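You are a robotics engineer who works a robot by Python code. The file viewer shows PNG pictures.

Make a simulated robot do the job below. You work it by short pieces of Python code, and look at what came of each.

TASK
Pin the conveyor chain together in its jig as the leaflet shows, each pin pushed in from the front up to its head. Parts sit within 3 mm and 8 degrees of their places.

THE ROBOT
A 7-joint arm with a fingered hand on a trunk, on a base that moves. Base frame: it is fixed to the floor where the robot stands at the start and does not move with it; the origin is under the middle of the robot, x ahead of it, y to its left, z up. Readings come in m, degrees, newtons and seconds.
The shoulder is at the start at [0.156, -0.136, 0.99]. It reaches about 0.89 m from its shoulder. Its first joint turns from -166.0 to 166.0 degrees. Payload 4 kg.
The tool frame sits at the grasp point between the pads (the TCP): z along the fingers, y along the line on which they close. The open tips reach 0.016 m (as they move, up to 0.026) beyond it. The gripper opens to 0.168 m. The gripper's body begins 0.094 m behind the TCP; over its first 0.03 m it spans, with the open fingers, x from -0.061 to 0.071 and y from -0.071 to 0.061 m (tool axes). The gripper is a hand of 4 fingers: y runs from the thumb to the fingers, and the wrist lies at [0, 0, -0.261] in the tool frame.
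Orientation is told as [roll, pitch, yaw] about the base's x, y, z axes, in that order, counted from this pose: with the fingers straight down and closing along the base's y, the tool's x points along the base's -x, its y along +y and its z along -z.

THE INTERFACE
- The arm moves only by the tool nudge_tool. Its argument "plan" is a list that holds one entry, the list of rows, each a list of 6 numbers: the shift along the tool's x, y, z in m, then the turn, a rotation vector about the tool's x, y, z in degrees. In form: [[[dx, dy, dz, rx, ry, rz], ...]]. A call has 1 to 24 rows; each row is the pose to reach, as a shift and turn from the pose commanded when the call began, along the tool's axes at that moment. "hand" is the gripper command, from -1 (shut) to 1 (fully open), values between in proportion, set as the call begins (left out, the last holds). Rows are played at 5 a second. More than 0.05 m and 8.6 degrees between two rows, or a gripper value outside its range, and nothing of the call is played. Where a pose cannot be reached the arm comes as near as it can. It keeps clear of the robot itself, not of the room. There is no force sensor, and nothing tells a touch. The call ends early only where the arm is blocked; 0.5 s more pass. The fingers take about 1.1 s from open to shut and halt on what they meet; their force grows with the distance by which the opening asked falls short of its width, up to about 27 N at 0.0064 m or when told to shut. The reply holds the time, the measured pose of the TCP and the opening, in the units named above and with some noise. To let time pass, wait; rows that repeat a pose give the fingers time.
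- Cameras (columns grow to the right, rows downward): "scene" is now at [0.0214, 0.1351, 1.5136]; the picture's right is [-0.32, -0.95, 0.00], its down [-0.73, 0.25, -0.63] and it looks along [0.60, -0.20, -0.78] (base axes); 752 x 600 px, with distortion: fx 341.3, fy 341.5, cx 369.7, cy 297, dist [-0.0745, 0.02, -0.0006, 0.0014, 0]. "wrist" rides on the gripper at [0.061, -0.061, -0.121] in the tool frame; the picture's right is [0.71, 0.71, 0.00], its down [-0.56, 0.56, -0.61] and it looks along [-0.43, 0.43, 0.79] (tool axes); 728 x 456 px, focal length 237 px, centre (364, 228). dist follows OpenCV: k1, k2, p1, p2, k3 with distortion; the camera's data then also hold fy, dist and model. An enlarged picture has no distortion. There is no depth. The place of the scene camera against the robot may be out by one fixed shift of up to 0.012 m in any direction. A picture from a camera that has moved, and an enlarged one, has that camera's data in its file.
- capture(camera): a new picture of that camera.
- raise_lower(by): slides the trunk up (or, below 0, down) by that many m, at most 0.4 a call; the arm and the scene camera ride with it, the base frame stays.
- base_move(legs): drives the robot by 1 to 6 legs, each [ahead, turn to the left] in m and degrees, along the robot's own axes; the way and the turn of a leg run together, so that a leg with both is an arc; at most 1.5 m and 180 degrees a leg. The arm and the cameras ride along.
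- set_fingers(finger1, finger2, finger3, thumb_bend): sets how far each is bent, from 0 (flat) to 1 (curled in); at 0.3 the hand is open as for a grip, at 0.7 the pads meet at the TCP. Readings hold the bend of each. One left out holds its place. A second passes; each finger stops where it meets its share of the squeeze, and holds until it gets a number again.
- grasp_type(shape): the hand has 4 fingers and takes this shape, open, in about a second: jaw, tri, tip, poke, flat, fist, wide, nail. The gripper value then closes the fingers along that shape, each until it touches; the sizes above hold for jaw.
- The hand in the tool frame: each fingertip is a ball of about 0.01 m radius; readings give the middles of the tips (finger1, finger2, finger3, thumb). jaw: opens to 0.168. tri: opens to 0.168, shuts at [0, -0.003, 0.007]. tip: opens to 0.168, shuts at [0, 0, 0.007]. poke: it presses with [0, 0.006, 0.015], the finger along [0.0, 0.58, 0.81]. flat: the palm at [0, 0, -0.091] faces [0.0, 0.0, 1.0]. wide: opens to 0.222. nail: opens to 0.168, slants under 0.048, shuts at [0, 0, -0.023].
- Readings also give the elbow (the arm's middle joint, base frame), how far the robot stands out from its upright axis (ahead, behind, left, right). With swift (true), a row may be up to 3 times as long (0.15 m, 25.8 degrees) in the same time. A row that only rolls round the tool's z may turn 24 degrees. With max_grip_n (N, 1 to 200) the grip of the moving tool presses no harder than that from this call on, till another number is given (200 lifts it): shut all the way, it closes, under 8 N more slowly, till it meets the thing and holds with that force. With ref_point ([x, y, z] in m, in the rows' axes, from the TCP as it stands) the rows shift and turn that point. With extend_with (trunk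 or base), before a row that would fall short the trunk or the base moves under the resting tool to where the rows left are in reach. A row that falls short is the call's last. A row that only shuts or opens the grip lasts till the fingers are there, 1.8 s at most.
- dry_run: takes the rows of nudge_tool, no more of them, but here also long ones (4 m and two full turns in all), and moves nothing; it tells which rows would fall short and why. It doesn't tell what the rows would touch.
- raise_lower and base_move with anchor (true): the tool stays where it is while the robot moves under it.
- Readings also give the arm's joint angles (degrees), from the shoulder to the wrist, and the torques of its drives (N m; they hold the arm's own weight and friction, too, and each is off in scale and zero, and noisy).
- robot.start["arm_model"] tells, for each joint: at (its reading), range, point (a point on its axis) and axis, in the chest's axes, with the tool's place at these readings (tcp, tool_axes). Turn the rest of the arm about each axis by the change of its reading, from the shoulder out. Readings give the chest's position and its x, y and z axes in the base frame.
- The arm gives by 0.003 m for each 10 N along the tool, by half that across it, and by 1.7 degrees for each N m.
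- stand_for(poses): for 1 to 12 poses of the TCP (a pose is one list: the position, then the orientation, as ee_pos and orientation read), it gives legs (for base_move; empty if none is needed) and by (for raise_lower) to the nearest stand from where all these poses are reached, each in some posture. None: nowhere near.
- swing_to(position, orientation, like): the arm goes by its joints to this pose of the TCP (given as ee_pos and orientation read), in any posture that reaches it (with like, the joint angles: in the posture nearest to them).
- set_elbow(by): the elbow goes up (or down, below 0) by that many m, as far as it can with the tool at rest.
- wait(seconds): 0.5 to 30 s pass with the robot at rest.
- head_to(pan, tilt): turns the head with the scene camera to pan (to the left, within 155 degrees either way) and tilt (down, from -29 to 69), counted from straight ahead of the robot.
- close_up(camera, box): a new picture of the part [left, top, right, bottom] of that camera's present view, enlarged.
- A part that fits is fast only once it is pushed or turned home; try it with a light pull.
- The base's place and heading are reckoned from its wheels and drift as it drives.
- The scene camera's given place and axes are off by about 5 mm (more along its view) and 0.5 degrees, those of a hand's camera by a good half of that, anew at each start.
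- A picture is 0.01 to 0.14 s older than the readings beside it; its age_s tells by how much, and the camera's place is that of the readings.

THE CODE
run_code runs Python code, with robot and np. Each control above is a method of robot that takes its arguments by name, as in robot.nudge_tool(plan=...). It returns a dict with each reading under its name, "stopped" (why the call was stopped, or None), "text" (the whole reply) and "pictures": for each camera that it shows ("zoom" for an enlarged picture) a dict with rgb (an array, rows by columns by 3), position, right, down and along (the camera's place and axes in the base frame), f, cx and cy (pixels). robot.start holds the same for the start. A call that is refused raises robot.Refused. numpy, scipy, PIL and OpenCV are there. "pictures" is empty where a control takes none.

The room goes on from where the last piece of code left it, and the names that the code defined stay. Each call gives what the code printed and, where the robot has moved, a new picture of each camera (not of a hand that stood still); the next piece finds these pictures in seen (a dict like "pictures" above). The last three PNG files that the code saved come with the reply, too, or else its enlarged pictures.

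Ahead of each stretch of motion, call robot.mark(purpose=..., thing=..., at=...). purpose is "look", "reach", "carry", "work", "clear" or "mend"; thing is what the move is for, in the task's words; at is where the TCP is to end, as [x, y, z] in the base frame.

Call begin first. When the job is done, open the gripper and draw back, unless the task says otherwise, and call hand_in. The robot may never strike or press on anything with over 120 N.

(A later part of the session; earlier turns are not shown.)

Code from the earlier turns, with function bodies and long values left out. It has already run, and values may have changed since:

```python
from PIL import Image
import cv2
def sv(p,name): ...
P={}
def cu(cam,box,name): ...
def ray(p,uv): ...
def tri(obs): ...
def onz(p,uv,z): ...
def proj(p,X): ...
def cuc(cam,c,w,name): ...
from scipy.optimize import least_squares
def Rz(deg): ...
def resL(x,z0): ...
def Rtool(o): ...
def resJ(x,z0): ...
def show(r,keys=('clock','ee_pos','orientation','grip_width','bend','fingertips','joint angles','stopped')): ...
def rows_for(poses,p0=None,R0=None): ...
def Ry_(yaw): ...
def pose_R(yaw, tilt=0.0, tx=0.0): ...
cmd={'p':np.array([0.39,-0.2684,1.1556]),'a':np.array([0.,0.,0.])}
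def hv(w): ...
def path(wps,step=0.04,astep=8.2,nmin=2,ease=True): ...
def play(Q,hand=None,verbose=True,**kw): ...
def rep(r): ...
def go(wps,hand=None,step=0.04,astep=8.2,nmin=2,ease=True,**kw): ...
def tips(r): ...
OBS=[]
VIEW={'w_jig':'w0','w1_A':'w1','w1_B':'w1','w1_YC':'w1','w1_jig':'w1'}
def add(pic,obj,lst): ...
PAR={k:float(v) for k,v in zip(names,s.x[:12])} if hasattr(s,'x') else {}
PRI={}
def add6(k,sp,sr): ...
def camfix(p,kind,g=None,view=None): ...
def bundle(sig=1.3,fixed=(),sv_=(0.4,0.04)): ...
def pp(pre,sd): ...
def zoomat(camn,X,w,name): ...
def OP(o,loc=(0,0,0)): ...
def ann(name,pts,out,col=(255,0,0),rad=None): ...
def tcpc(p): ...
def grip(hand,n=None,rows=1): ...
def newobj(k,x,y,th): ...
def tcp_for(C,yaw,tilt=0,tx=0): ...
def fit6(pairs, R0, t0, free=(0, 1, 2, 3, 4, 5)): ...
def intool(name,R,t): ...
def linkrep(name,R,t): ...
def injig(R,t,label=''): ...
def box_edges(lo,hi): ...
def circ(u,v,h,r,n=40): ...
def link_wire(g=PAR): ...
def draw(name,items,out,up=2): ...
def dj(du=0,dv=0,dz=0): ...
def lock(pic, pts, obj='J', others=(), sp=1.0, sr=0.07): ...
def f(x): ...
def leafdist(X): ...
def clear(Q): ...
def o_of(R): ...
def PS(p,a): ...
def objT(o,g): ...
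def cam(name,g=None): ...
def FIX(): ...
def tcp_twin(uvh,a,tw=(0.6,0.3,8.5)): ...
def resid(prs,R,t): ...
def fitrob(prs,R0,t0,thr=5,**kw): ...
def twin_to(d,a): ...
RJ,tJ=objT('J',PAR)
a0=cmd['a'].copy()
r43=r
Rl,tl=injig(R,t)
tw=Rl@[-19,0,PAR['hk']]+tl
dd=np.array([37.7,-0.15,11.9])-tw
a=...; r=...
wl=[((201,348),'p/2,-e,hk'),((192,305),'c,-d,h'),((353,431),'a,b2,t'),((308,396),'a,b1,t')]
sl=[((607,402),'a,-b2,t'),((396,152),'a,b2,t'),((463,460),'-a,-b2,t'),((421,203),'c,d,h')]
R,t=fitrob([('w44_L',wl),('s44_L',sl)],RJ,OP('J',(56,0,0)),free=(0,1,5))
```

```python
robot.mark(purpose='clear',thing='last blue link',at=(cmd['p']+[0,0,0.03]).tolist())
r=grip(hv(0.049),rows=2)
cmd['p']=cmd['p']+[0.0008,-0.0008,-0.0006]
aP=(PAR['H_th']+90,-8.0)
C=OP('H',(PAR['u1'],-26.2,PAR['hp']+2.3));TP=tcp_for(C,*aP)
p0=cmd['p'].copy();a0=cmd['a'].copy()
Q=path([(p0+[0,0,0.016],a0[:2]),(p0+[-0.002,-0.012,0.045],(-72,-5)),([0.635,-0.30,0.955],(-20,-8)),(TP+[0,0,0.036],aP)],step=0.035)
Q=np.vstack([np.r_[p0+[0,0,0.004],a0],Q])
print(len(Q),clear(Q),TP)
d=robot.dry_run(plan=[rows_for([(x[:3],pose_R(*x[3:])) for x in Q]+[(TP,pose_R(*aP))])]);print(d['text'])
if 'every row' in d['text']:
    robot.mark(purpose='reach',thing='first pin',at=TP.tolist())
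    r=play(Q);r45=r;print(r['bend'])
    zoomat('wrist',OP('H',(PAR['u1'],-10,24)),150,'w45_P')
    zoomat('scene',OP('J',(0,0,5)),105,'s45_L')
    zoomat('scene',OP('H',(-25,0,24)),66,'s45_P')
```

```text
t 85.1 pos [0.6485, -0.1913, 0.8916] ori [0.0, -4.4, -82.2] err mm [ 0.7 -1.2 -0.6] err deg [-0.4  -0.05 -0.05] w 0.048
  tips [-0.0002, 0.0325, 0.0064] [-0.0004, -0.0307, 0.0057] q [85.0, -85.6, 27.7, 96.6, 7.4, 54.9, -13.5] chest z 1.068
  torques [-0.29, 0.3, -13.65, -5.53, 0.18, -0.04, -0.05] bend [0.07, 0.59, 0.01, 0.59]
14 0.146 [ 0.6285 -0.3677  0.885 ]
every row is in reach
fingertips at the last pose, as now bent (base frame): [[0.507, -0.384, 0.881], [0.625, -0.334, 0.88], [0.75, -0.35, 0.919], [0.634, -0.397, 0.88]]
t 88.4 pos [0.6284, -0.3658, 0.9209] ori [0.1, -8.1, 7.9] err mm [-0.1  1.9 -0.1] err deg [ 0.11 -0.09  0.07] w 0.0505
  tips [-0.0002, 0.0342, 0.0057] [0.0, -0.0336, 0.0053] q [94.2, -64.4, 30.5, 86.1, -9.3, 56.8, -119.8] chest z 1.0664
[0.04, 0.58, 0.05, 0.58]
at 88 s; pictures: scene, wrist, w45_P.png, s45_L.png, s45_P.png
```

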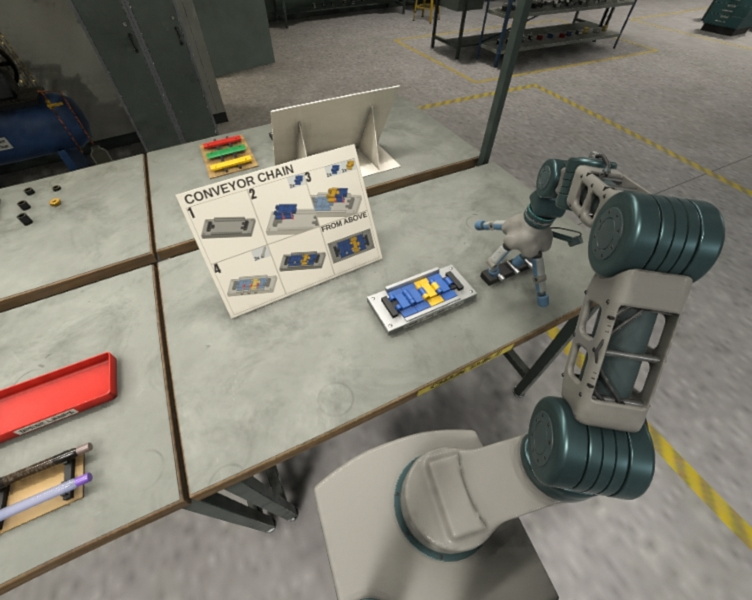

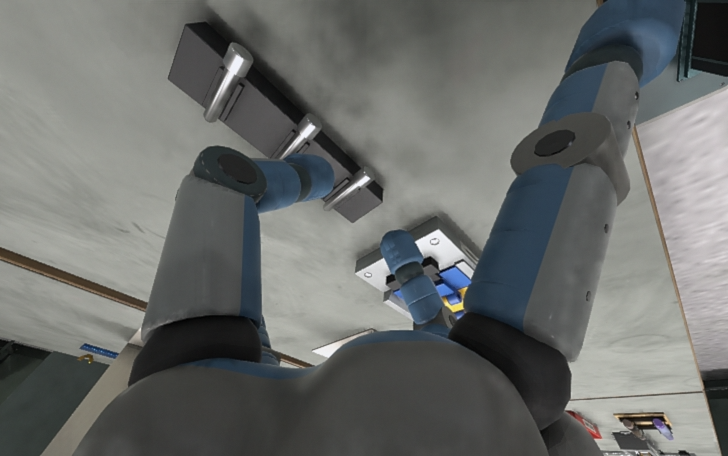

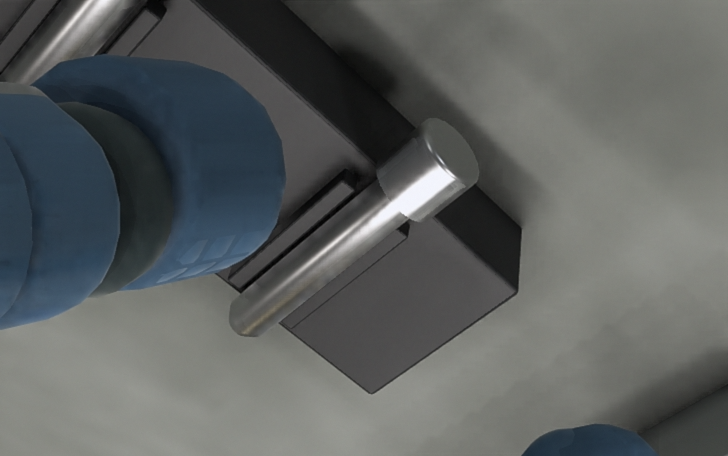

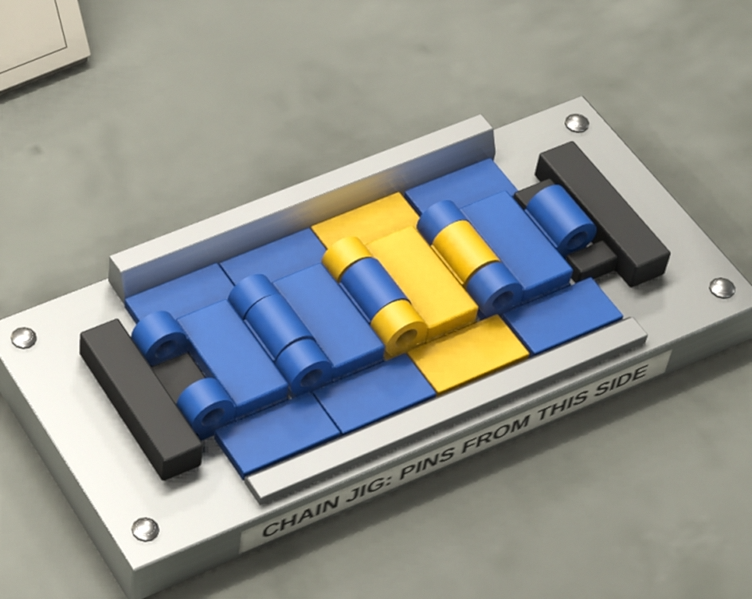

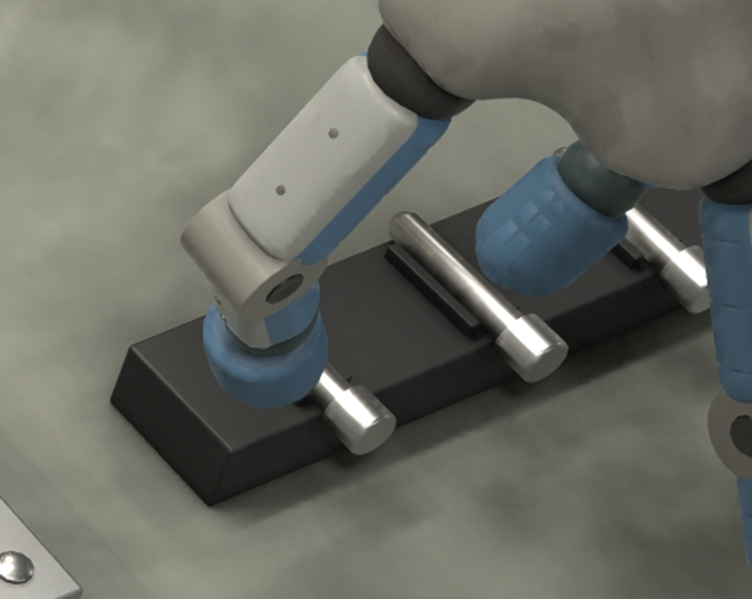

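```python
zoomat('scene',OP('J',(-35,-5,5)),62,'s45_La')
zoomat('scene',OP('J',(40,-5,5)),62,'s45_Lb')
cu('wrist',[150,15,330,135],'w45_P3')
for k in ('s45_L','s45_La','s45_Lb','s45_P'): VIEW[k]='s45'
for k in ('w45_P','w45_P3'): VIEW[k]='w45'
```

```text
at 88 s; pictures: s45_La.png, s45_Lb.png, w45_P3.png
```

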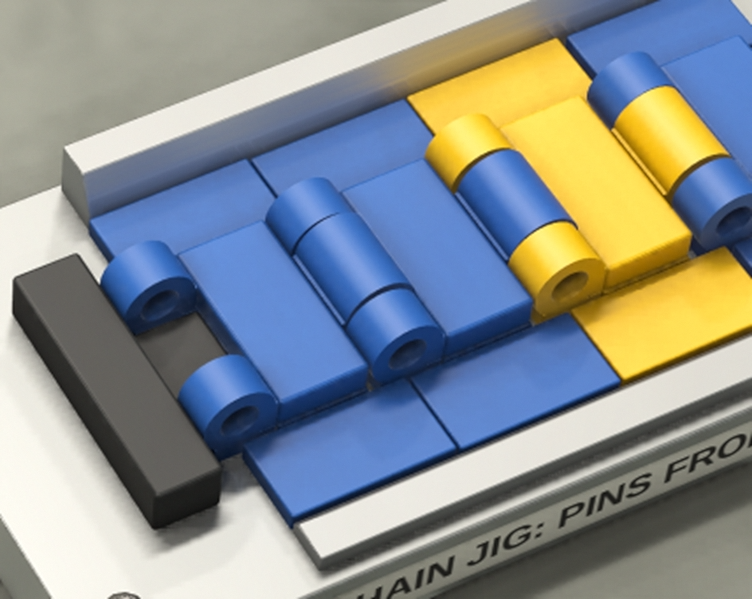

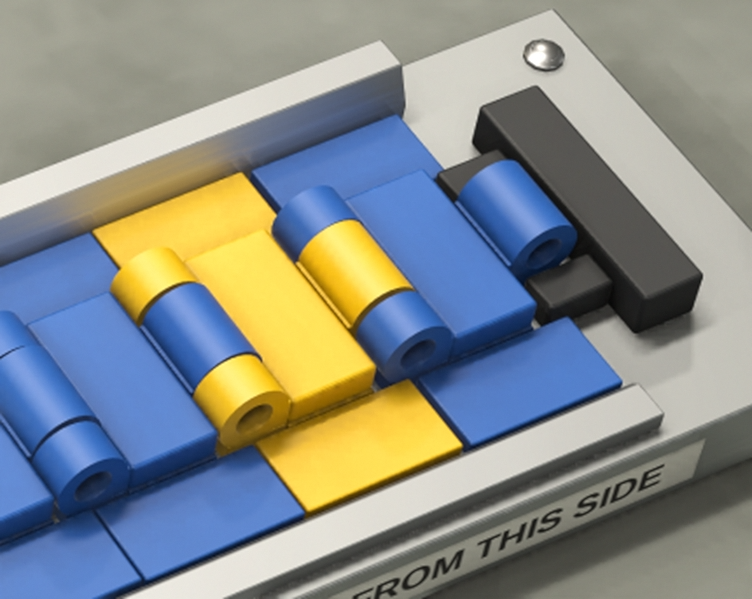

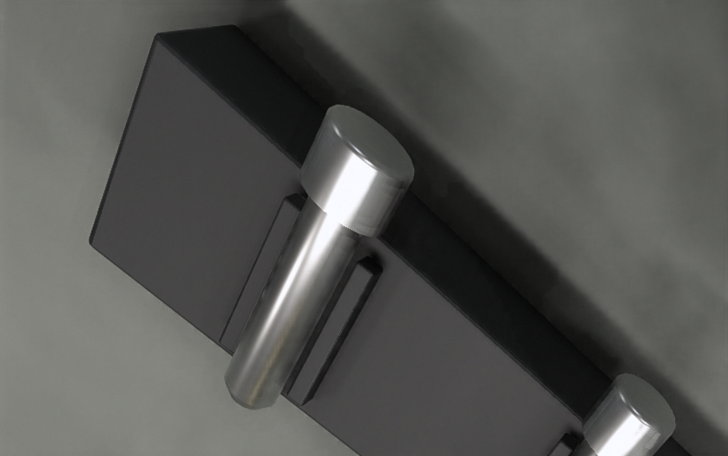

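```python
OBS[:]=[o for o in OBS if not (o[1] in ('L2','L3') or (o[1]=='H' and 'hp' in o[4]))]
x=OP('J',(56,0,0))*1000;newobj('L4',x[0],x[1],-82)
add('s45_La','J',[((13,277),'-s2,sw,sh'),((78,253),'-s1,sw,sh'),((220,469),'-s1,-sw,sh'),((154,496),'-s2,-sw,sh'),((63,149),'-ru,r3,rh'),((82,175),'-ru,r2,rh'),((294,525),'-qu,q1,qh'),((319,560),'-qu,q2,qh')])
add('s45_Lb','J',[((544,54),'su,sb,1'),((553,9),'Lp,vb,0'),((537,85),'s2,sw,sh'),((703,275),'s2,-sw,sh'),((644,299),'s1,-sw,sh'),((481,106),'s1,sw,sh'),((379,40),'ru,r3,rh'),((637,383),'qu,q1,qh'),((665,413),'qu,q2,qh')])
add('s45_L','J',[((23,337),'-su,sb,1'),((145,529),'-su,sf,1'),((722,288),'su,sf,1')])
add('s45_La','L1',[((89,222),'-a,b2,t'),((245,159),'a,b2,t'),((243,447),'-a,-b1,t'),((292,520),'-a,-b2,t'),((453,451),'a,-b2,t'),((406,381),'a,-b1,t'),((161,304),'-p/2,f1,hk'),((239,421),'-p/2,-f2,hk')])
add('s45_La','L2',[((252,159),'-a,b2,t'),((402,99),'a,b2,t'),((413,381),'-a,-b1,t'),((460,449),'-a,-b2,t'),((620,381),'a,-b2,t'),((406,354),'-p/2,-f2,hk')])
add('s45_La','L3',[((407,97),'-a,b2,t'),((556,37),'a,b2,t'),((571,312),'-a,-b1,t'),((623,379),'-a,-b2,t'),((570,286),'-p/2,-f2,hk'),((725,247),'a,-b1,t')])
add('s45_Lb','L3',[((242,172),'a,b2,t'),((462,446),'a,-b2,t'),((254,419),'-p/2,-f2,hk')])
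add('s45_Lb','L4',[((252,170),'-a,b2,t'),((398,115),'a,b2,t'),((420,379),'-a,-b1,t'),((567,317),'a,-b1,t'),((622,381),'a,-b2,t'),((468,445),'-a,-b2,t'),((417,355),'-p/2,-f2,hk'),((544,253),'p/2,-e,hk')])
add('w45_P','H',[((519,292),'-Hl,-Hw,Hh'),((372,394),'-Hl,Hw,Hh'),((522,230),'-Hl,-Hw,0')])
add('w45_P3','H',[((157,34),'Hl,-Hw,Hh'),((88,243),'Hl,Hw,Hh'),((236,24),'Hl,-Hw,0')])
add('s45_P','H',[((131,346),'-Hl,Hw,Hh'),((231,452),'-Hl,-Hw,Hh'),((110,400),'-Hl,Hw,0'),((211,505),'-Hl,-Hw,0')])
for k in [k for k in VIEW if VIEW[k].startswith('v_')]: VIEW.pop(k)
for k in [k for k in PAR if k.startswith('v_')]: PAR.pop(k);PRI.pop(k,None)
sd=bundle(fixed=FIX()+('hp','ve','vt','u1','u2','u3'),sv_=(0.7,0.05))
for pre in ['w45_','s45_','J_','H_']: pp(pre,sd)
for k in ('L1','L2','L3','L4'): injig(*objT(k,PAR),k)
RJ,tJ=objT('J',PAR)
# pin model: frame with y along the pin from the head's end face (0) to the tip
PG=dict(Rd=6.,Ld=11.5,Rs=3.75,Lt=53.,ch=1.5)
def pinres(obs,E,dr,g):
    out=[];e1=np.cross(dr,[0,0,1.]);e1/=np.linalg.norm(e1);e2=np.cross(e1,dr);th=np.linspace(0,2*np.pi,360)
    for c,kind,pts in obs:
        for uv in pts:
            if kind=='c': out+=list(proj(c,E)[0]-uv);continue
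            o,d=ray(c,uv);sc=c['f']/((E-o)@c['along'])/1000
            if kind in('head','shaft'):
                n=np.cross(d,dr);n/=np.linalg.norm(n);out.append((abs((E-o)@n)*1000-(g['Rd'] if kind=='head' else g['Rs']))*sc)
            else:
                s_,r_={'end':(0.3,g['Rd']-0.15),'sh':(g['Ld'],g['Rd']),'tip':(g['Lt'],g['Rs']-g['ch'])}[kind]
                cc=proj(c,E+(dr*s_+r_*(np.outer(np.cos(th),e1)+np.outer(np.sin(th),e2)))/1000)
                dd_=np.linalg.norm(cc-uv,axis=1);i=dd_.argmin();tn=cc[(i+1)%360]-cc[i-1];tn/=np.linalg.norm(tn)+1e-9
                out.append(float(tn[0]*(uv[1]-cc[i][1])-tn[1]*(uv[0]-cc[i][0])))
    return np.array(out)
def pin_wire(g=None):
    g=g or PG
    return [circ(0,0,0,g['Rd']),circ(0,g['Ld'],0,g['Rd']),circ(0,g['Ld'],0,g['Rs']),circ(0,g['Lt']-2.2,0,g['Rs']),circ(0,g['Lt'],0,g['Rs']-g['ch']),np.array([[0,0,0],[0,g['Lt'],0.]])]
def pinR(dr):
    e1=np.cross(dr,[0,0,1.]);e1/=np.linalg.norm(e1);return np.stack([e1,dr,np.cross(e1,dr)],1)
c3,c1,cs,cs2=cam('w45_P3'),cam('w45_P'),cam('s45_P'),cam('s26_H')
o3=[(c3,'end',[(331,106),(370,117),(404,148),(413,176)]),(c3,'head',[(316,135),(304,168),(403,200),(387,228)]),(c3,'sh',[(320,207),(350,229),(372,236)]),(c3,'shaft',[(300,212),(262,293),(226,368),(365,243),(325,318),(280,395)]),(c3,'tip',[(250,409),(237,402)]),(cs2,'c',[(638,299)]),(cs2,'shaft',[(485,180),(510,159)])]
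o1=[(c1,'end',[(430,119),(470,145),(478,175)]),(c1,'head',[(400,150),(382,167),(450,200),(425,218)]),(c1,'sh',[(377,178),(392,205),(415,221)]),(c1,'shaft',[(365,189),(300,244),(236,298),(400,226),(330,282),(265,331)]),(c1,'tip',[(231,326),(243,336)]),(cs,'c',[(373,435)]),(cs2,'c',[(303,439)])]
RH,tH=objT('H',PAR)
def f(x):
    g=dict(zip(['Rd','Ld','Rs','Lt'],x[:4]),ch=1.5);out=[]
    for o,y in ((o1,x[4:9]),(o3,x[9:14])):
        dr=RH@np.array([y[3],1,y[4]]);dr/=np.linalg.norm(dr);out.append(pinres(o,RH@y[:3]/1000+tH,dr,g))
    return np.concatenate(out)
so=least_squares(f,[6,11.5,3.75,53,-51,-32,24,0,0,49.5,-32,24,0,0],loss='soft_l1',f_scale=1.5);print(so.x[:4],so.x[4:9],so.x[9:],so.fun.std())
PG.update(zip(['Rd','Ld','Rs','Lt'],so.x[:4]))
def pinpose(y):
    dr=RH@np.array([y[3],1,y[4]]);dr/=np.linalg.norm(dr);return pinR(dr),RH@y[:3]/1000+tH
PIN1,PIN3=so.x[4:9],so.x[9:14]
draw('w45_P3',[(pin_wire(),*pinpose(PIN3),(255,0,0))],'a.png');draw('w45_P',[(pin_wire(),*pinpose(PIN1),(255,0,0))],'b.png')
```

```text
rms 1.19 worst [('s_C', '-c,-d,h', array([-0.3,  7.1])), ('w1_jig', 's1,-sw,sh', array([ 1.1, -6.3])), ('w19_A', '-p/2,-f2,hk', array([ 5.2, -2.9])), ('s45_La', 'a,-b2,t', array([ 4.8, -2.4])), ('w1_YC', '-p/2,-f1,hk', array([ 2.7, -4.1]))]
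w45_ w45_0=0.08(0.52) w45_1=0.12(0.50) w45_2=-1.09(0.41) w45_3=0.01(0.05) w45_4=0.01(0.05) w45_5=-0.00(0.05)
s45_ s45_0=0.45(0.52) s45_1=-0.88(0.54) s45_2=-0.26(0.53) s45_3=0.03(0.04) s45_4=0.01(0.04) s45_5=-0.00(0.03)
J_ J_x=646.04(0.35) J_y=-154.41(0.37) J_th=-82.17(0.07)
H_ H_x=662.63(0.51) H_y=-414.86(0.53) H_th=-82.11(0.09)
L1 in jig: origin [-57.16   0.19   0.  ] twin [-76.16   0.14  11.4 ] single [-38.16   0.24  11.4 ] rot [0.  0.  0.2]
L2 in jig: origin [-20.33  -0.04   0.  ] twin [-39.33  -0.15  11.4 ] single [-1.33  0.07 11.4 ] rot [0.  0.  0.3]
L3 in jig: origin [17.09  0.36  0.  ] twin [-1.91  0.28 11.4 ] single [36.09  0.45 11.4 ] rot [0.  0.  0.3]
L4 in jig: origin [55.56 -0.11  0.  ] twin [36.56 -0.04 11.4 ] single [74.56 -0.18 11.4 ] rot [ 0.   0.  -0.2]
[ 5.96   10.9435  4.0784 53.2177] [-50.6023 -31.3219  22.8979  -0.0048  -0.0179] [ 50.2219 -31.9301  23.5035   0.0064  -0.0123] 1.8352456128385233
at 88 s; pictures: a.png, b.png
```

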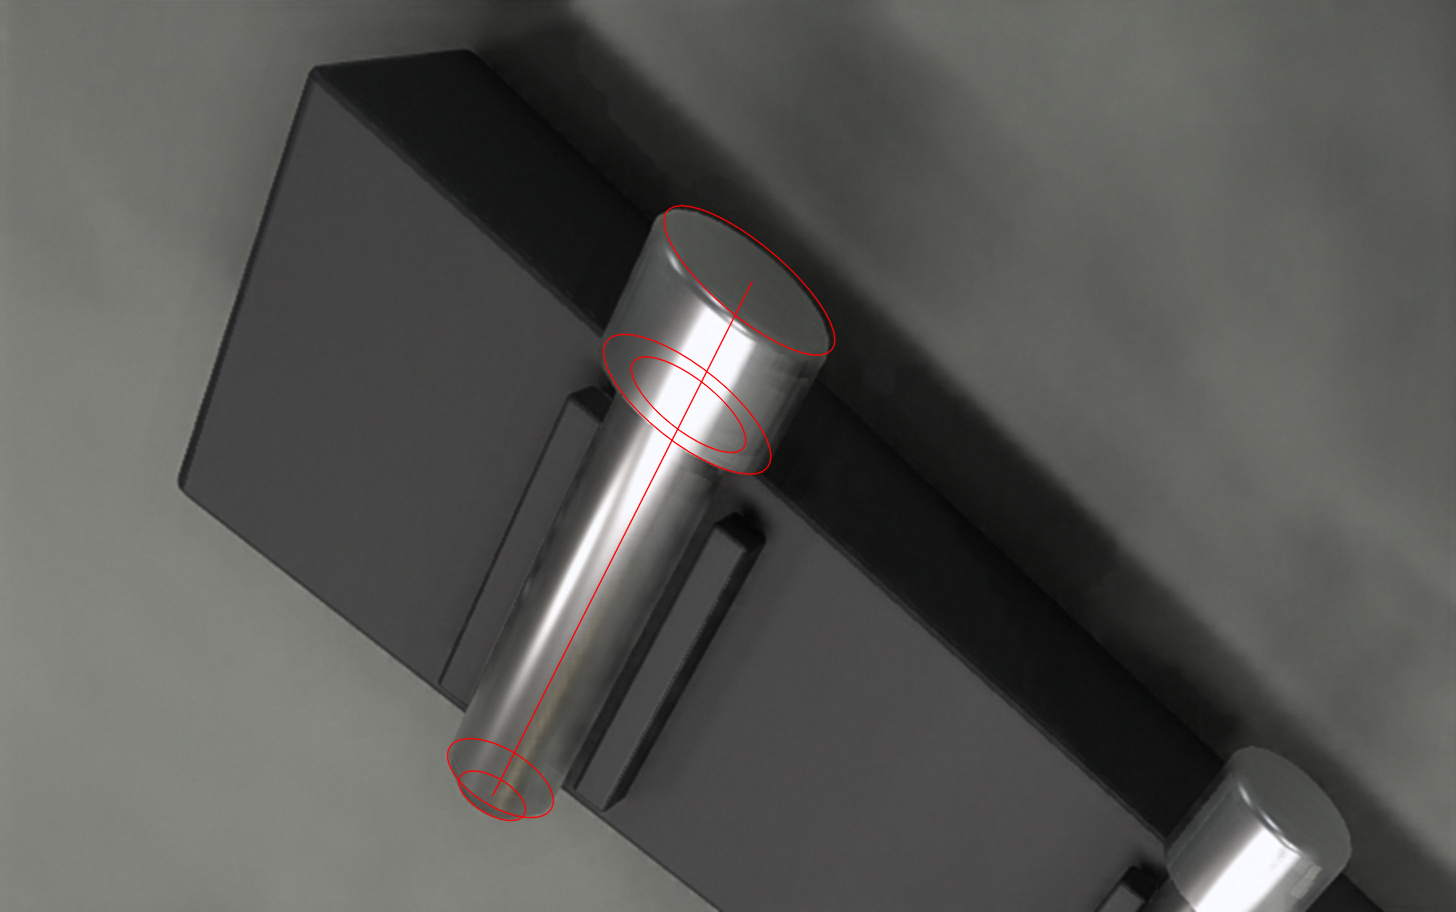

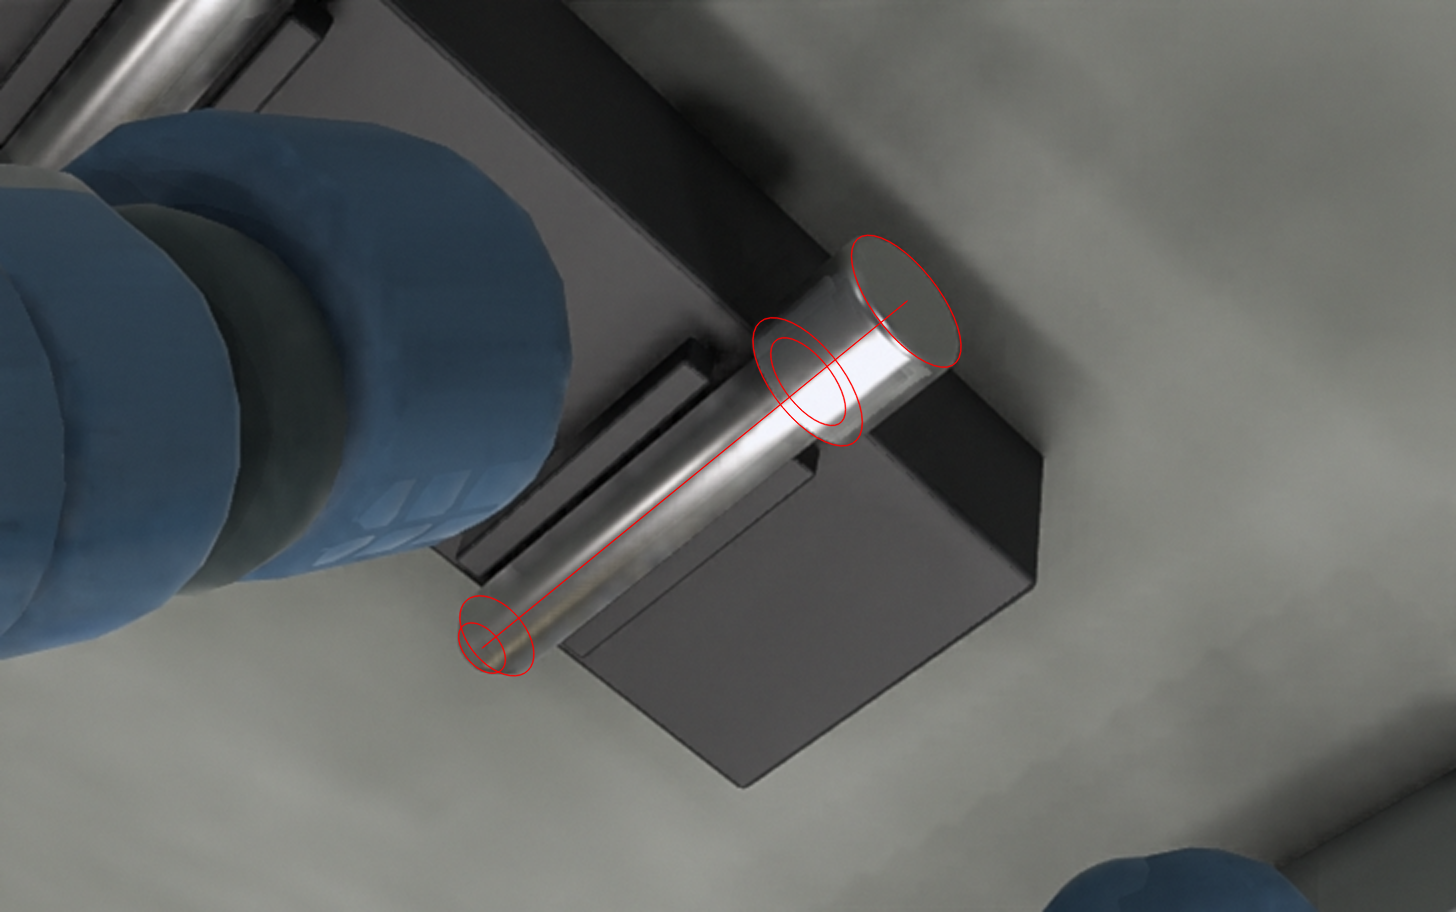

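```python
HPIN=23.0
Rp,E=pinpose([PIN1[0],-31.5,HPIN,0,0])
G=E+Rp@[0,0.0048,0]            # grip point on the pin's axis
tp,Rt=tcpc(P['w45_P']);Gt=Rt.T@(G-tp)*1000;print('grip point in tool',Gt,'lock z',PAR['w45_2'])
tp=tp+np.array([PAR[f'w45_{i}'] for i in range(3)])/1000;Gt=Rt.T@(G-tp)*1000;print(Gt)
want=np.array([0.3,0,9.0])
T=cmd['p']+Rt@(Gt-want)/1000;print(T,TP)
aP=(PAR['H_th']+90,-8.0)
Q=np.array([np.r_[T+(cmd['p']-T)*[fxy,fxy,0]+[0,0,dz],aP[0],-8,0] for fxy,dz in ((0.5,0.033),(0.1,0.026),(0,0.018),(0,0.010),(0,0.004),(0,0.001),(0,0))])
r=play(Q,hand=hv(0.023));r46=r;print(r['joint torques'],r['bend'])
cu('wrist',[290,160,430,270],'w46_P')
zoomat('scene',G,56,'s46_P')
```

```text
grip point in tool [ 6.8643 -2.4409 46.0581] lock z -1.0851077290158675
[ 6.8087 -2.5491 44.9699]
[ 0.6274 -0.3703  0.8844] [ 0.6285 -0.3677  0.885 ]
t 90.1 pos [0.6261, -0.3679, 0.8854] ori [0.1, -8.1, 7.8] err mm [-1.3  2.4  1. ] err deg [ 0.11 -0.09 -0.08] w 0.0236
  tips [0.0, 0.0214, 0.0062] [-0.0005, -0.0207, 0.007] q [94.7, -64.8, 33.8, 88.4, -8.0, 51.2, -121.3] chest z 1.0664
[-0.01, -0.22, -15.79, -5.61, -0.02, -0.34, -0.04] [0.05, 0.65, 0.04, 0.64]
at 90 s; pictures: scene, wrist, w46_P.png, s46_P.png
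```

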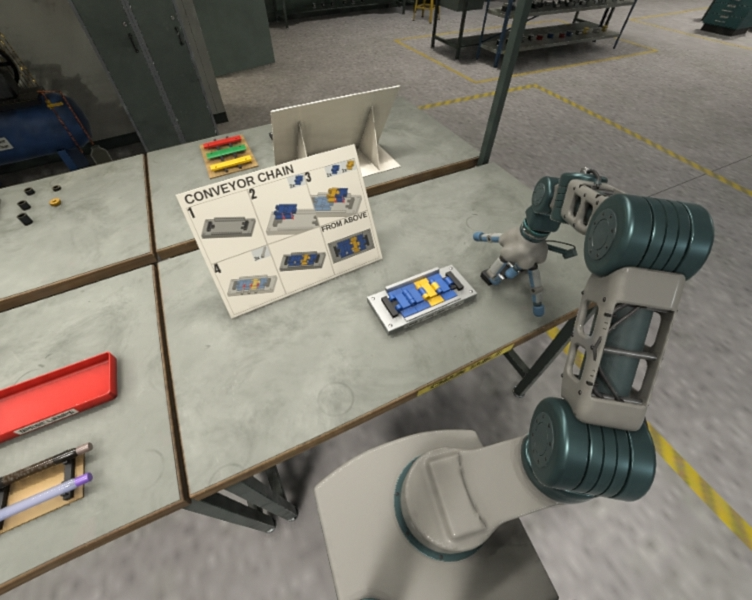

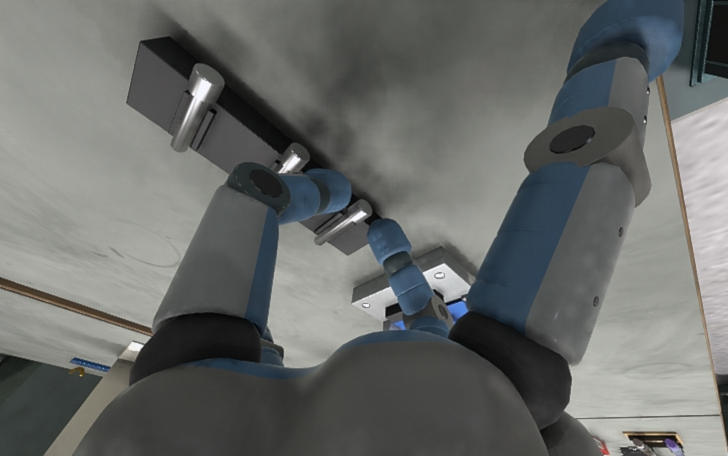

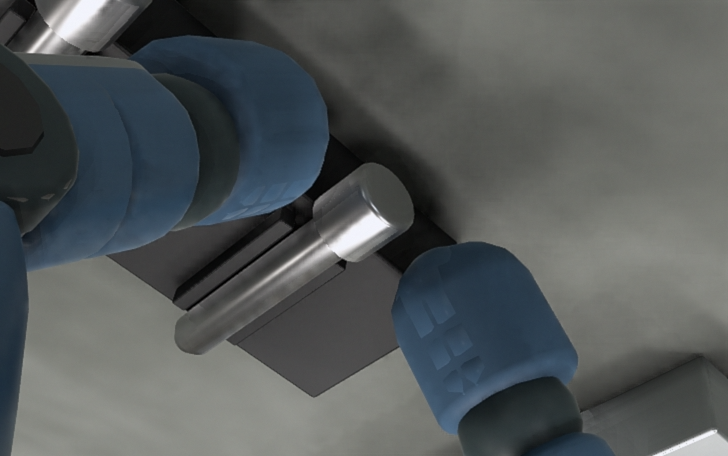

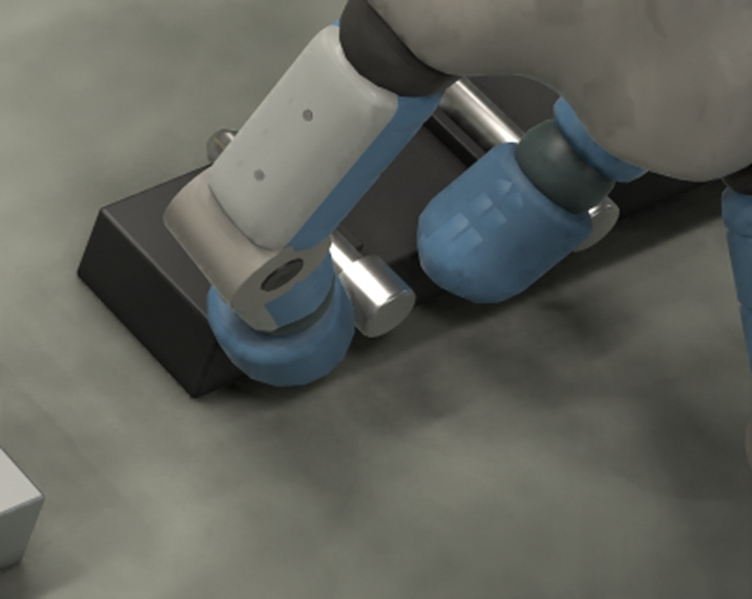

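```python
cu('wrist',[110,20,250,160],'w46_Q')
def fitpin(obs,E0,dr0,prior=None):
    R0=pinR(dr0)
    def T(x):
        dr=R0@np.array([x[3]*np.pi/180,1,x[4]*np.pi/180]);return E0+R0@x[:3]/1000,dr/np.linalg.norm(dr)
    def f(x):
        rr=pinres(obs,*T(x),PG)
        return np.r_[rr,x/np.array(prior)] if prior is not None else rr
    so=least_squares(f,np.zeros(5),loss='soft_l1',f_scale=1.5,diff_step=None,x_scale=1.0)
    sdv=np.sqrt(np.diag(np.linalg.pinv(so.jac.T@so.jac)));print('  pin rms',so.fun.std().round(2),'sd',sdv.round(2))
    return T(so.x)
def pinrep(name,E,dr,lockd=False):
    tp,Rt=tcpc(P[name])
    if lockd: tp=tp+np.array([PAR[f'{VIEW[name]}_{i}'] for i in range(3)])/1000
    d=Rt.T@dr;print('  grip point in tool',(Rt.T@(E+dr*0.0048-tp)*1000).round(2),'dir: yaw',np.degrees(np.arctan2(d[1],-d[0])).round(1),'pitch down rel tool',np.degrees(np.arcsin(d[2])).round(1),'world pitch down',-np.degrees(np.arcsin(dr[2])).round(1))
c=cam('w46_P')
ow=[(c,'end',[(372,163),(398,175),(413,203),(410,224)]),(c,'head',[(335,185),(318,199),(385,245),(365,257)]),(c,'sh',[(314,215),(326,243),(345,259)]),(c,'shaft',[(300,229),(245,270),(183,316),(330,266),(270,309),(208,349)]),(c,'tip',[(177,340),(190,353)])]
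E1,d1=fitpin(ow,E,Rp[:,1]);pinrep('w46_P',E1,d1)
E1,d1=fitpin(ow,E,Rp[:,1],prior=(0.7,0.7,0.7,0.3,0.3));pinrep('w46_P',E1,d1)
print(tcpc(P['w46_P'])[0],cmd['p'],G)
draw('w46_P',[(pin_wire(),pinR(d1),E1,(255,0,0))],'a.png')
```

```text
pin rms 1.08 sd [0.44 0.57 0.84 0.29 0.45]
  grip point in tool [0.12 0.15 9.35] dir: yaw 0.7 pitch down rel tool 9.3 world pitch down 1.1
  pin rms 1.09 sd [0.24 0.32 0.45 0.2  0.28]
  grip point in tool [-0.25  0.57 10.21] dir: yaw 0.3 pitch down rel tool 8.5 world pitch down 0.4
[ 0.6283 -0.3695  0.8849] [ 0.6274 -0.3703  0.8844] [ 0.6292 -0.3684  0.875 ]
at 90 s; pictures: w46_Q.png, a.png
```

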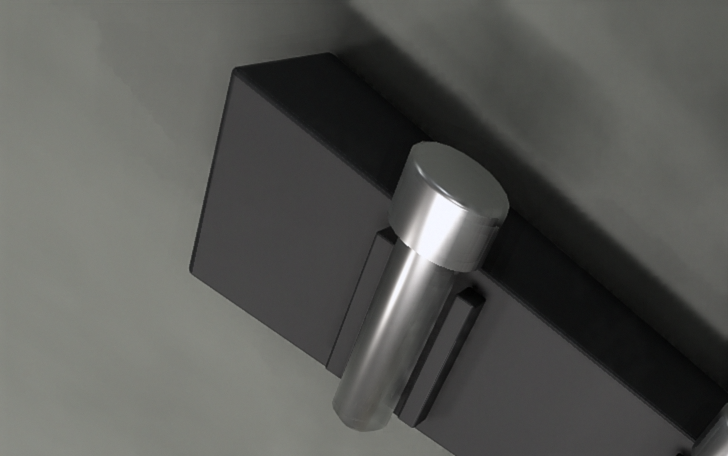

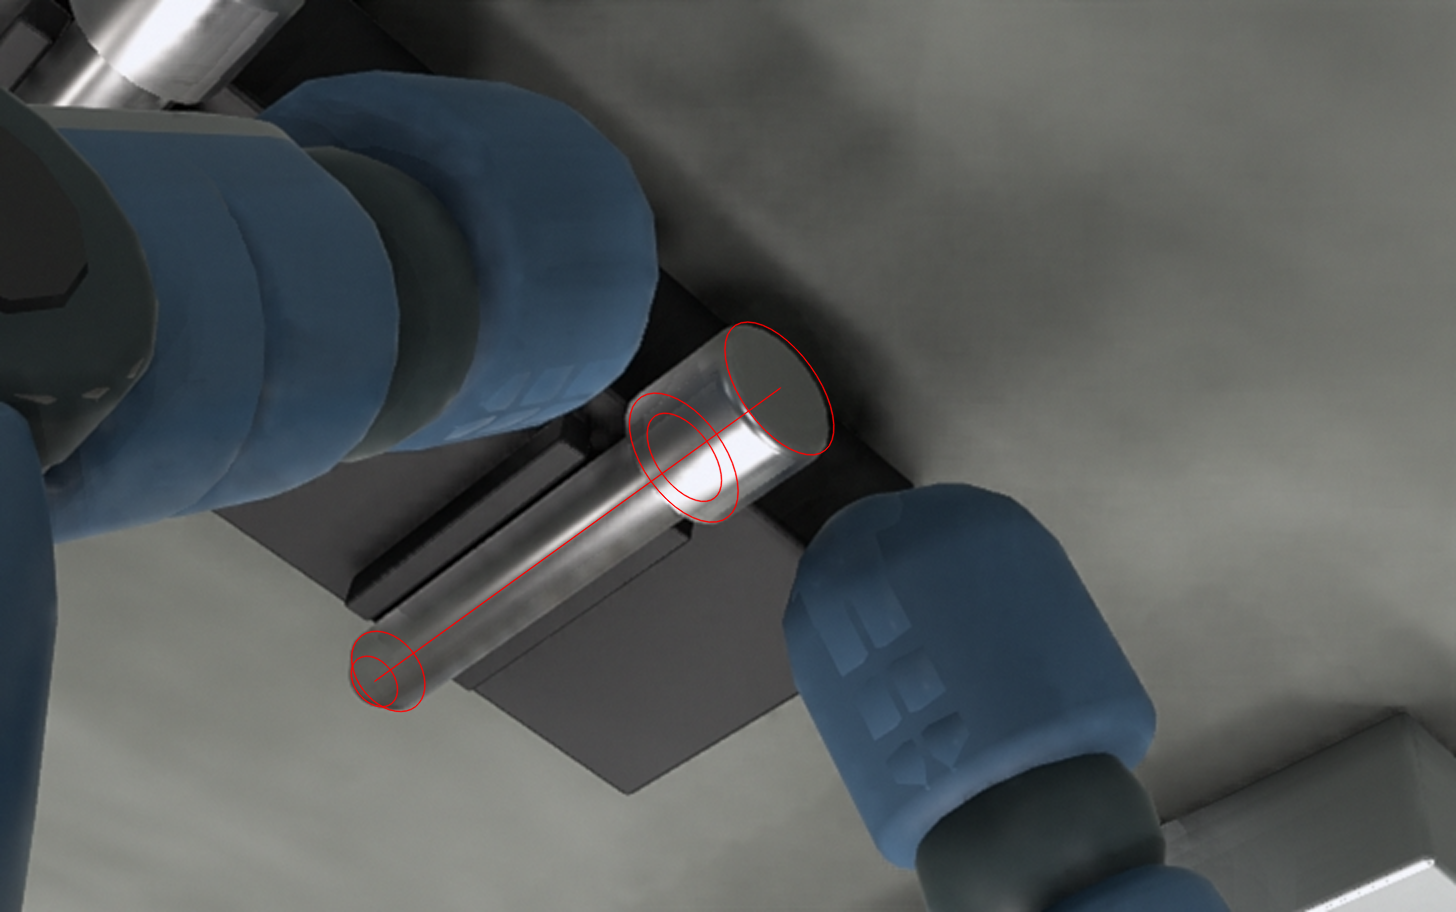

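```python
p0=cmd['p'].copy();a=tuple(cmd['a'])
r=play(np.array([np.r_[p0+[0,0.0003,-0.001],a]]))
r=grip(-1,8,rows=4);r47=r
cu('wrist',[290,160,430,270],'w47_P')
zoomat('scene',G,56,'s47_P')
```

```text
t 90.6 pos [0.6267, -0.3681, 0.8847] ori [0.1, -8.1, 7.8] err mm [-0.7  1.9  1.3] err deg [ 0.11 -0.09 -0.08] w 0.0236
  tips [0.0, 0.0214, 0.0062] [-0.0005, -0.0207, 0.007] q [94.7, -64.8, 33.9, 88.5, -8.0, 51.0, -121.3] chest z 1.0664
t 92.7 pos [0.6266, -0.3681, 0.8847] ori [0.1, -8.1, 7.8] err mm [-0.8  1.9  1.3] err deg [ 0.11 -0.09 -0.08] w 0.008
  tips [-0.0002, 0.0136, 0.006] [0.0, -0.0121, 0.0063] q [94.7, -64.9, 33.9, 88.5, -8.0, 50.9, -121.3] chest z 1.0664
  torques [0.1, 0.05, -15.5, -5.61, -0.17, -0.21, -0.03] bend [0.22, 0.68, 0.22, 0.68]
at 93 s; pictures: scene, wrist, w47_P.png, s47_P.png
```

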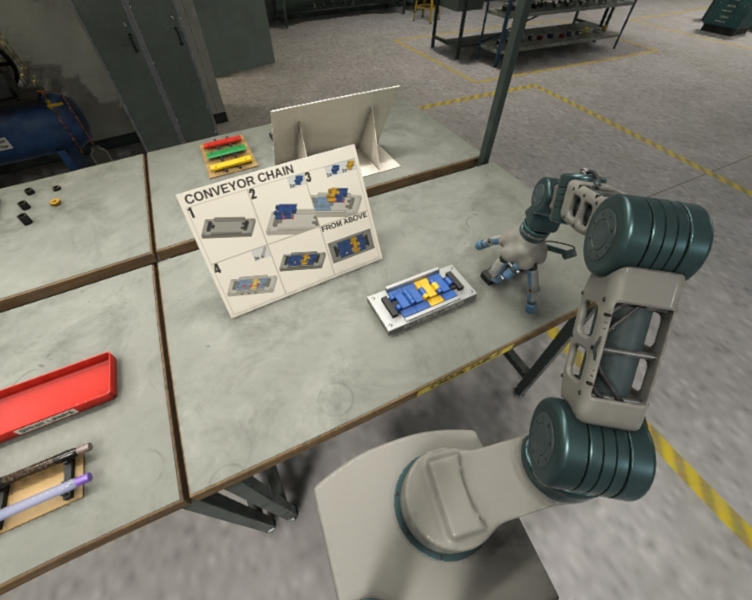

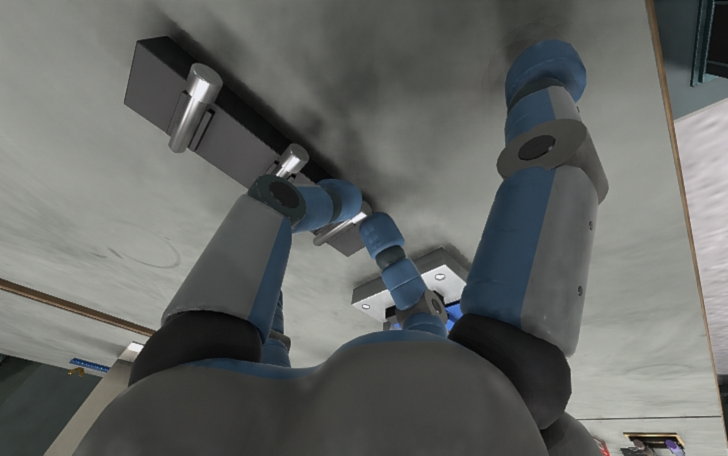

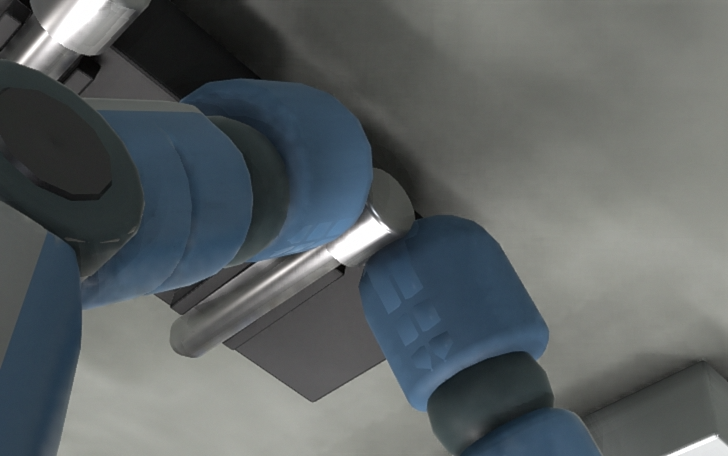

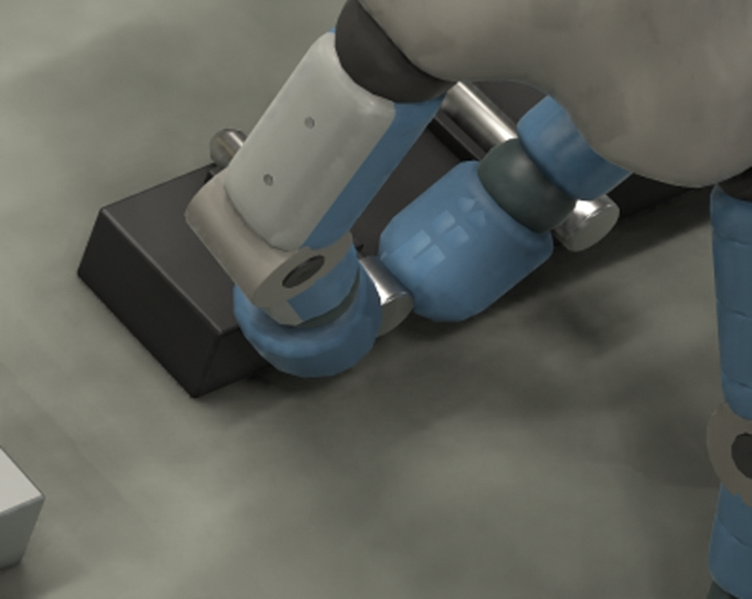

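```python
robot.mark(purpose='carry',thing='first pin',at=OP('J',(36.4,-72,20)).tolist())
p0=cmd['p'].copy()
r=play(np.array([np.r_[p0+[0,0,dz],a] for dz in (0.0015,0.004,0.0065,0.008)]));r48=r;print(r['bend'])
cu('wrist',[290,160,430,270],'w48_P')
zoomat('scene',G,56,'s48_P')
```

```text
t 94.0 pos [0.6277, -0.3696, 0.8932] ori [0.1, -8.2, 7.8] err mm [0.3 0.4 1.8] err deg [ 0.13 -0.18 -0.08] w 0.0001
  tips [-0.0003, 0.0084, 0.0078] [-0.0005, -0.0089, 0.0057] q [94.5, -64.5, 32.9, 88.2, -8.2, 52.1, -121.1] chest z 1.0664
[0.05, 0.7, 0.06, 0.7]
at 94 s; pictures: scene, wrist, w48_P.png, s48_P.png
```

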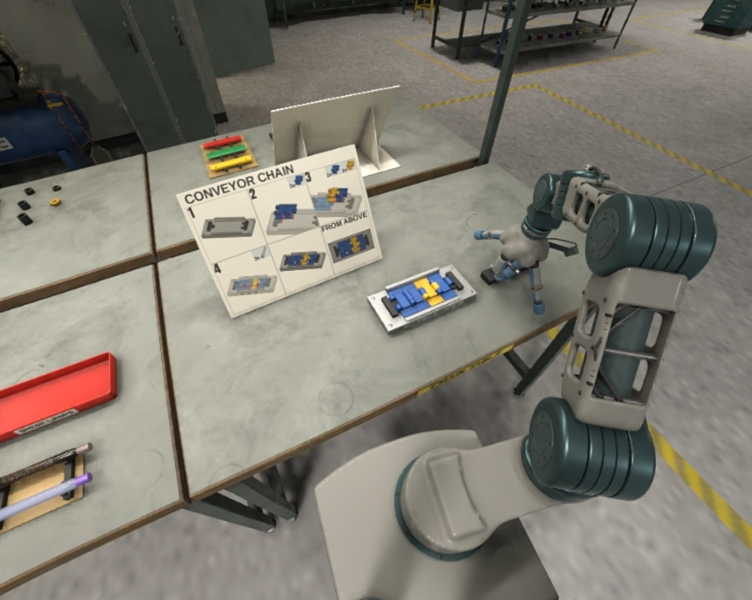

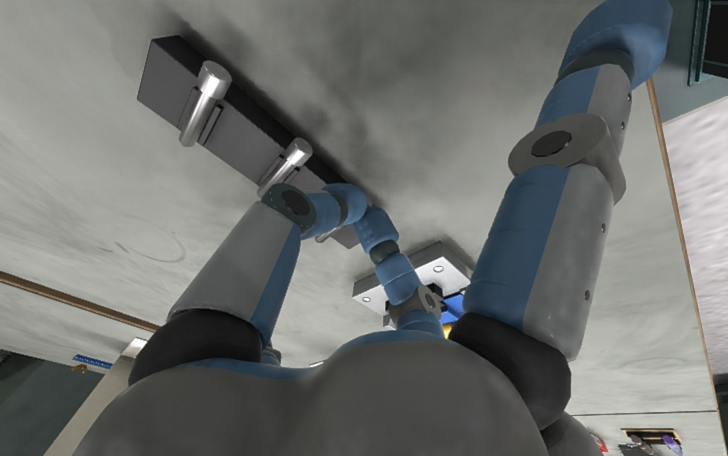

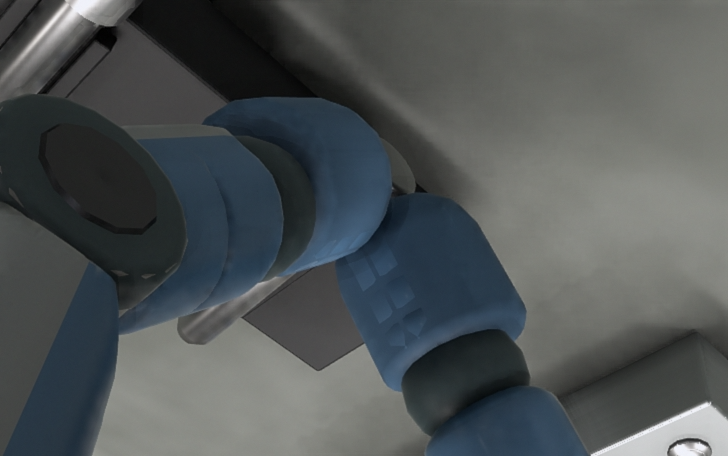

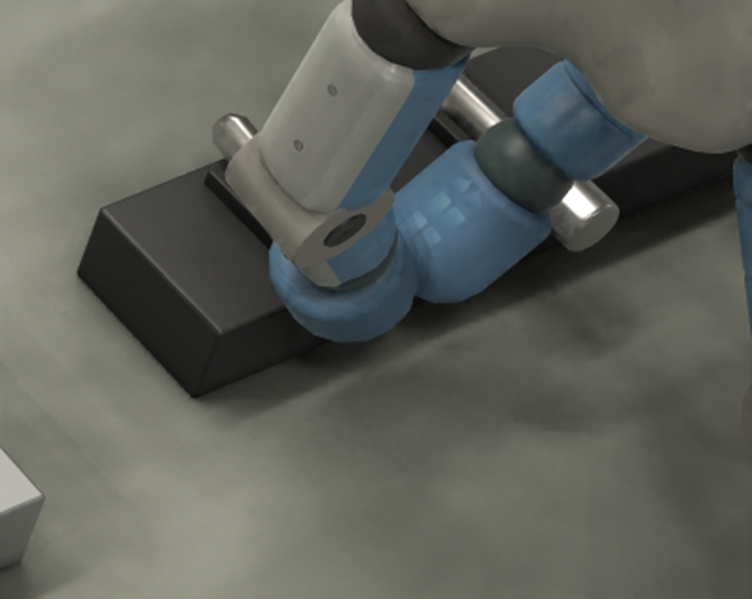

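```python
PARk=dict(PAR)
sd=bundle(fixed=tuple(k for k in FIX() if k!='z0')+('hp','ve','vt','u1','u2','u3'),sv_=(0.7,0.05))
for pre in ['z0','S_','W_']: pp(pre,sd)
print({k:round(PAR[k],2) for k in 'p b2 hk t T'.split()})
PARfree=dict(PAR);PAR.update(PARk)
print(r48['joint torques'],r47['joint torques'],r46['joint torques'])
def tipdraw(name,r,out,rad=0.009):
    p=cam(name);im=cv2.resize(p['rgb'],None,fx=2,fy=2,interpolation=cv2.INTER_CUBIC)
    if name[0]=='w': tp,Rt=tcpc(P[name])
    else: tp,Rt=np.array(r['ee_pos']),Rtool(r['orientation'])
    for i in (1,3):
        X=tp+Rt@r['fingertips'][i];d=X-p['position'];d/=np.linalg.norm(d);e1=np.cross(d,[0,0,1]);e1/=np.linalg.norm(e1);e2=np.cross(d,e1);th=np.linspace(0,6.3,60)
        uv=proj(p,X+rad*(np.outer(np.cos(th),e1)+np.outer(np.sin(th),e2)))*2
        cv2.polylines(im,[np.round(uv).astype(np.int32)],False,(255,0,0),1,cv2.LINE_AA);c=proj(p,X)[0]*2;cv2.circle(im,(int(c[0]),int(c[1])),3,(255,0,0),-1)
    Image.fromarray(im).save(out)
tipdraw('w46_P',r46,'a.png');tipdraw('s46_P',r46,'b.png');tipdraw('s47_P',r47,'c.png')
```

```text
rms 1.19 worst [('s_C', '-c,-d,h', array([-0.3,  7.1])), ('w1_jig', 's1,-sw,sh', array([ 1.1, -6.3])), ('w19_A', '-p/2,-f2,hk', array([ 5.2, -2.9])), ('s45_La', 'a,-b2,t', array([ 4.8, -2.4])), ('w1_YC', '-p/2,-f1,hk', array([ 2.7, -4.1]))]
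z0 z0=852.00(2.55)
S_ S_0=1.86(1.03) S_1=-8.85(1.74) S_2=-5.30(2.39) S_3=-0.35(0.04) S_4=-0.57(0.06) S_5=-0.34(0.06)
W_ W_0=1.71(0.39) W_1=-0.75(1.69) W_2=0.97(1.98) W_3=-0.14(0.04) W_4=0.33(0.06) W_5=0.01(0.06)
{'p': 38.07, 'b2': 41.04, 'hk': 11.4, 't': 3.99, 'T': 19.61}
[0.19, 0.13, -15.07, -5.76, -0.16, -0.25, -0.07] [0.1, 0.05, -15.5, -5.61, -0.17, -0.21, -0.03] [-0.01, -0.22, -15.79, -5.61, -0.02, -0.34, -0.04]
at 94 s; pictures: a.png, b.png, c.png
```

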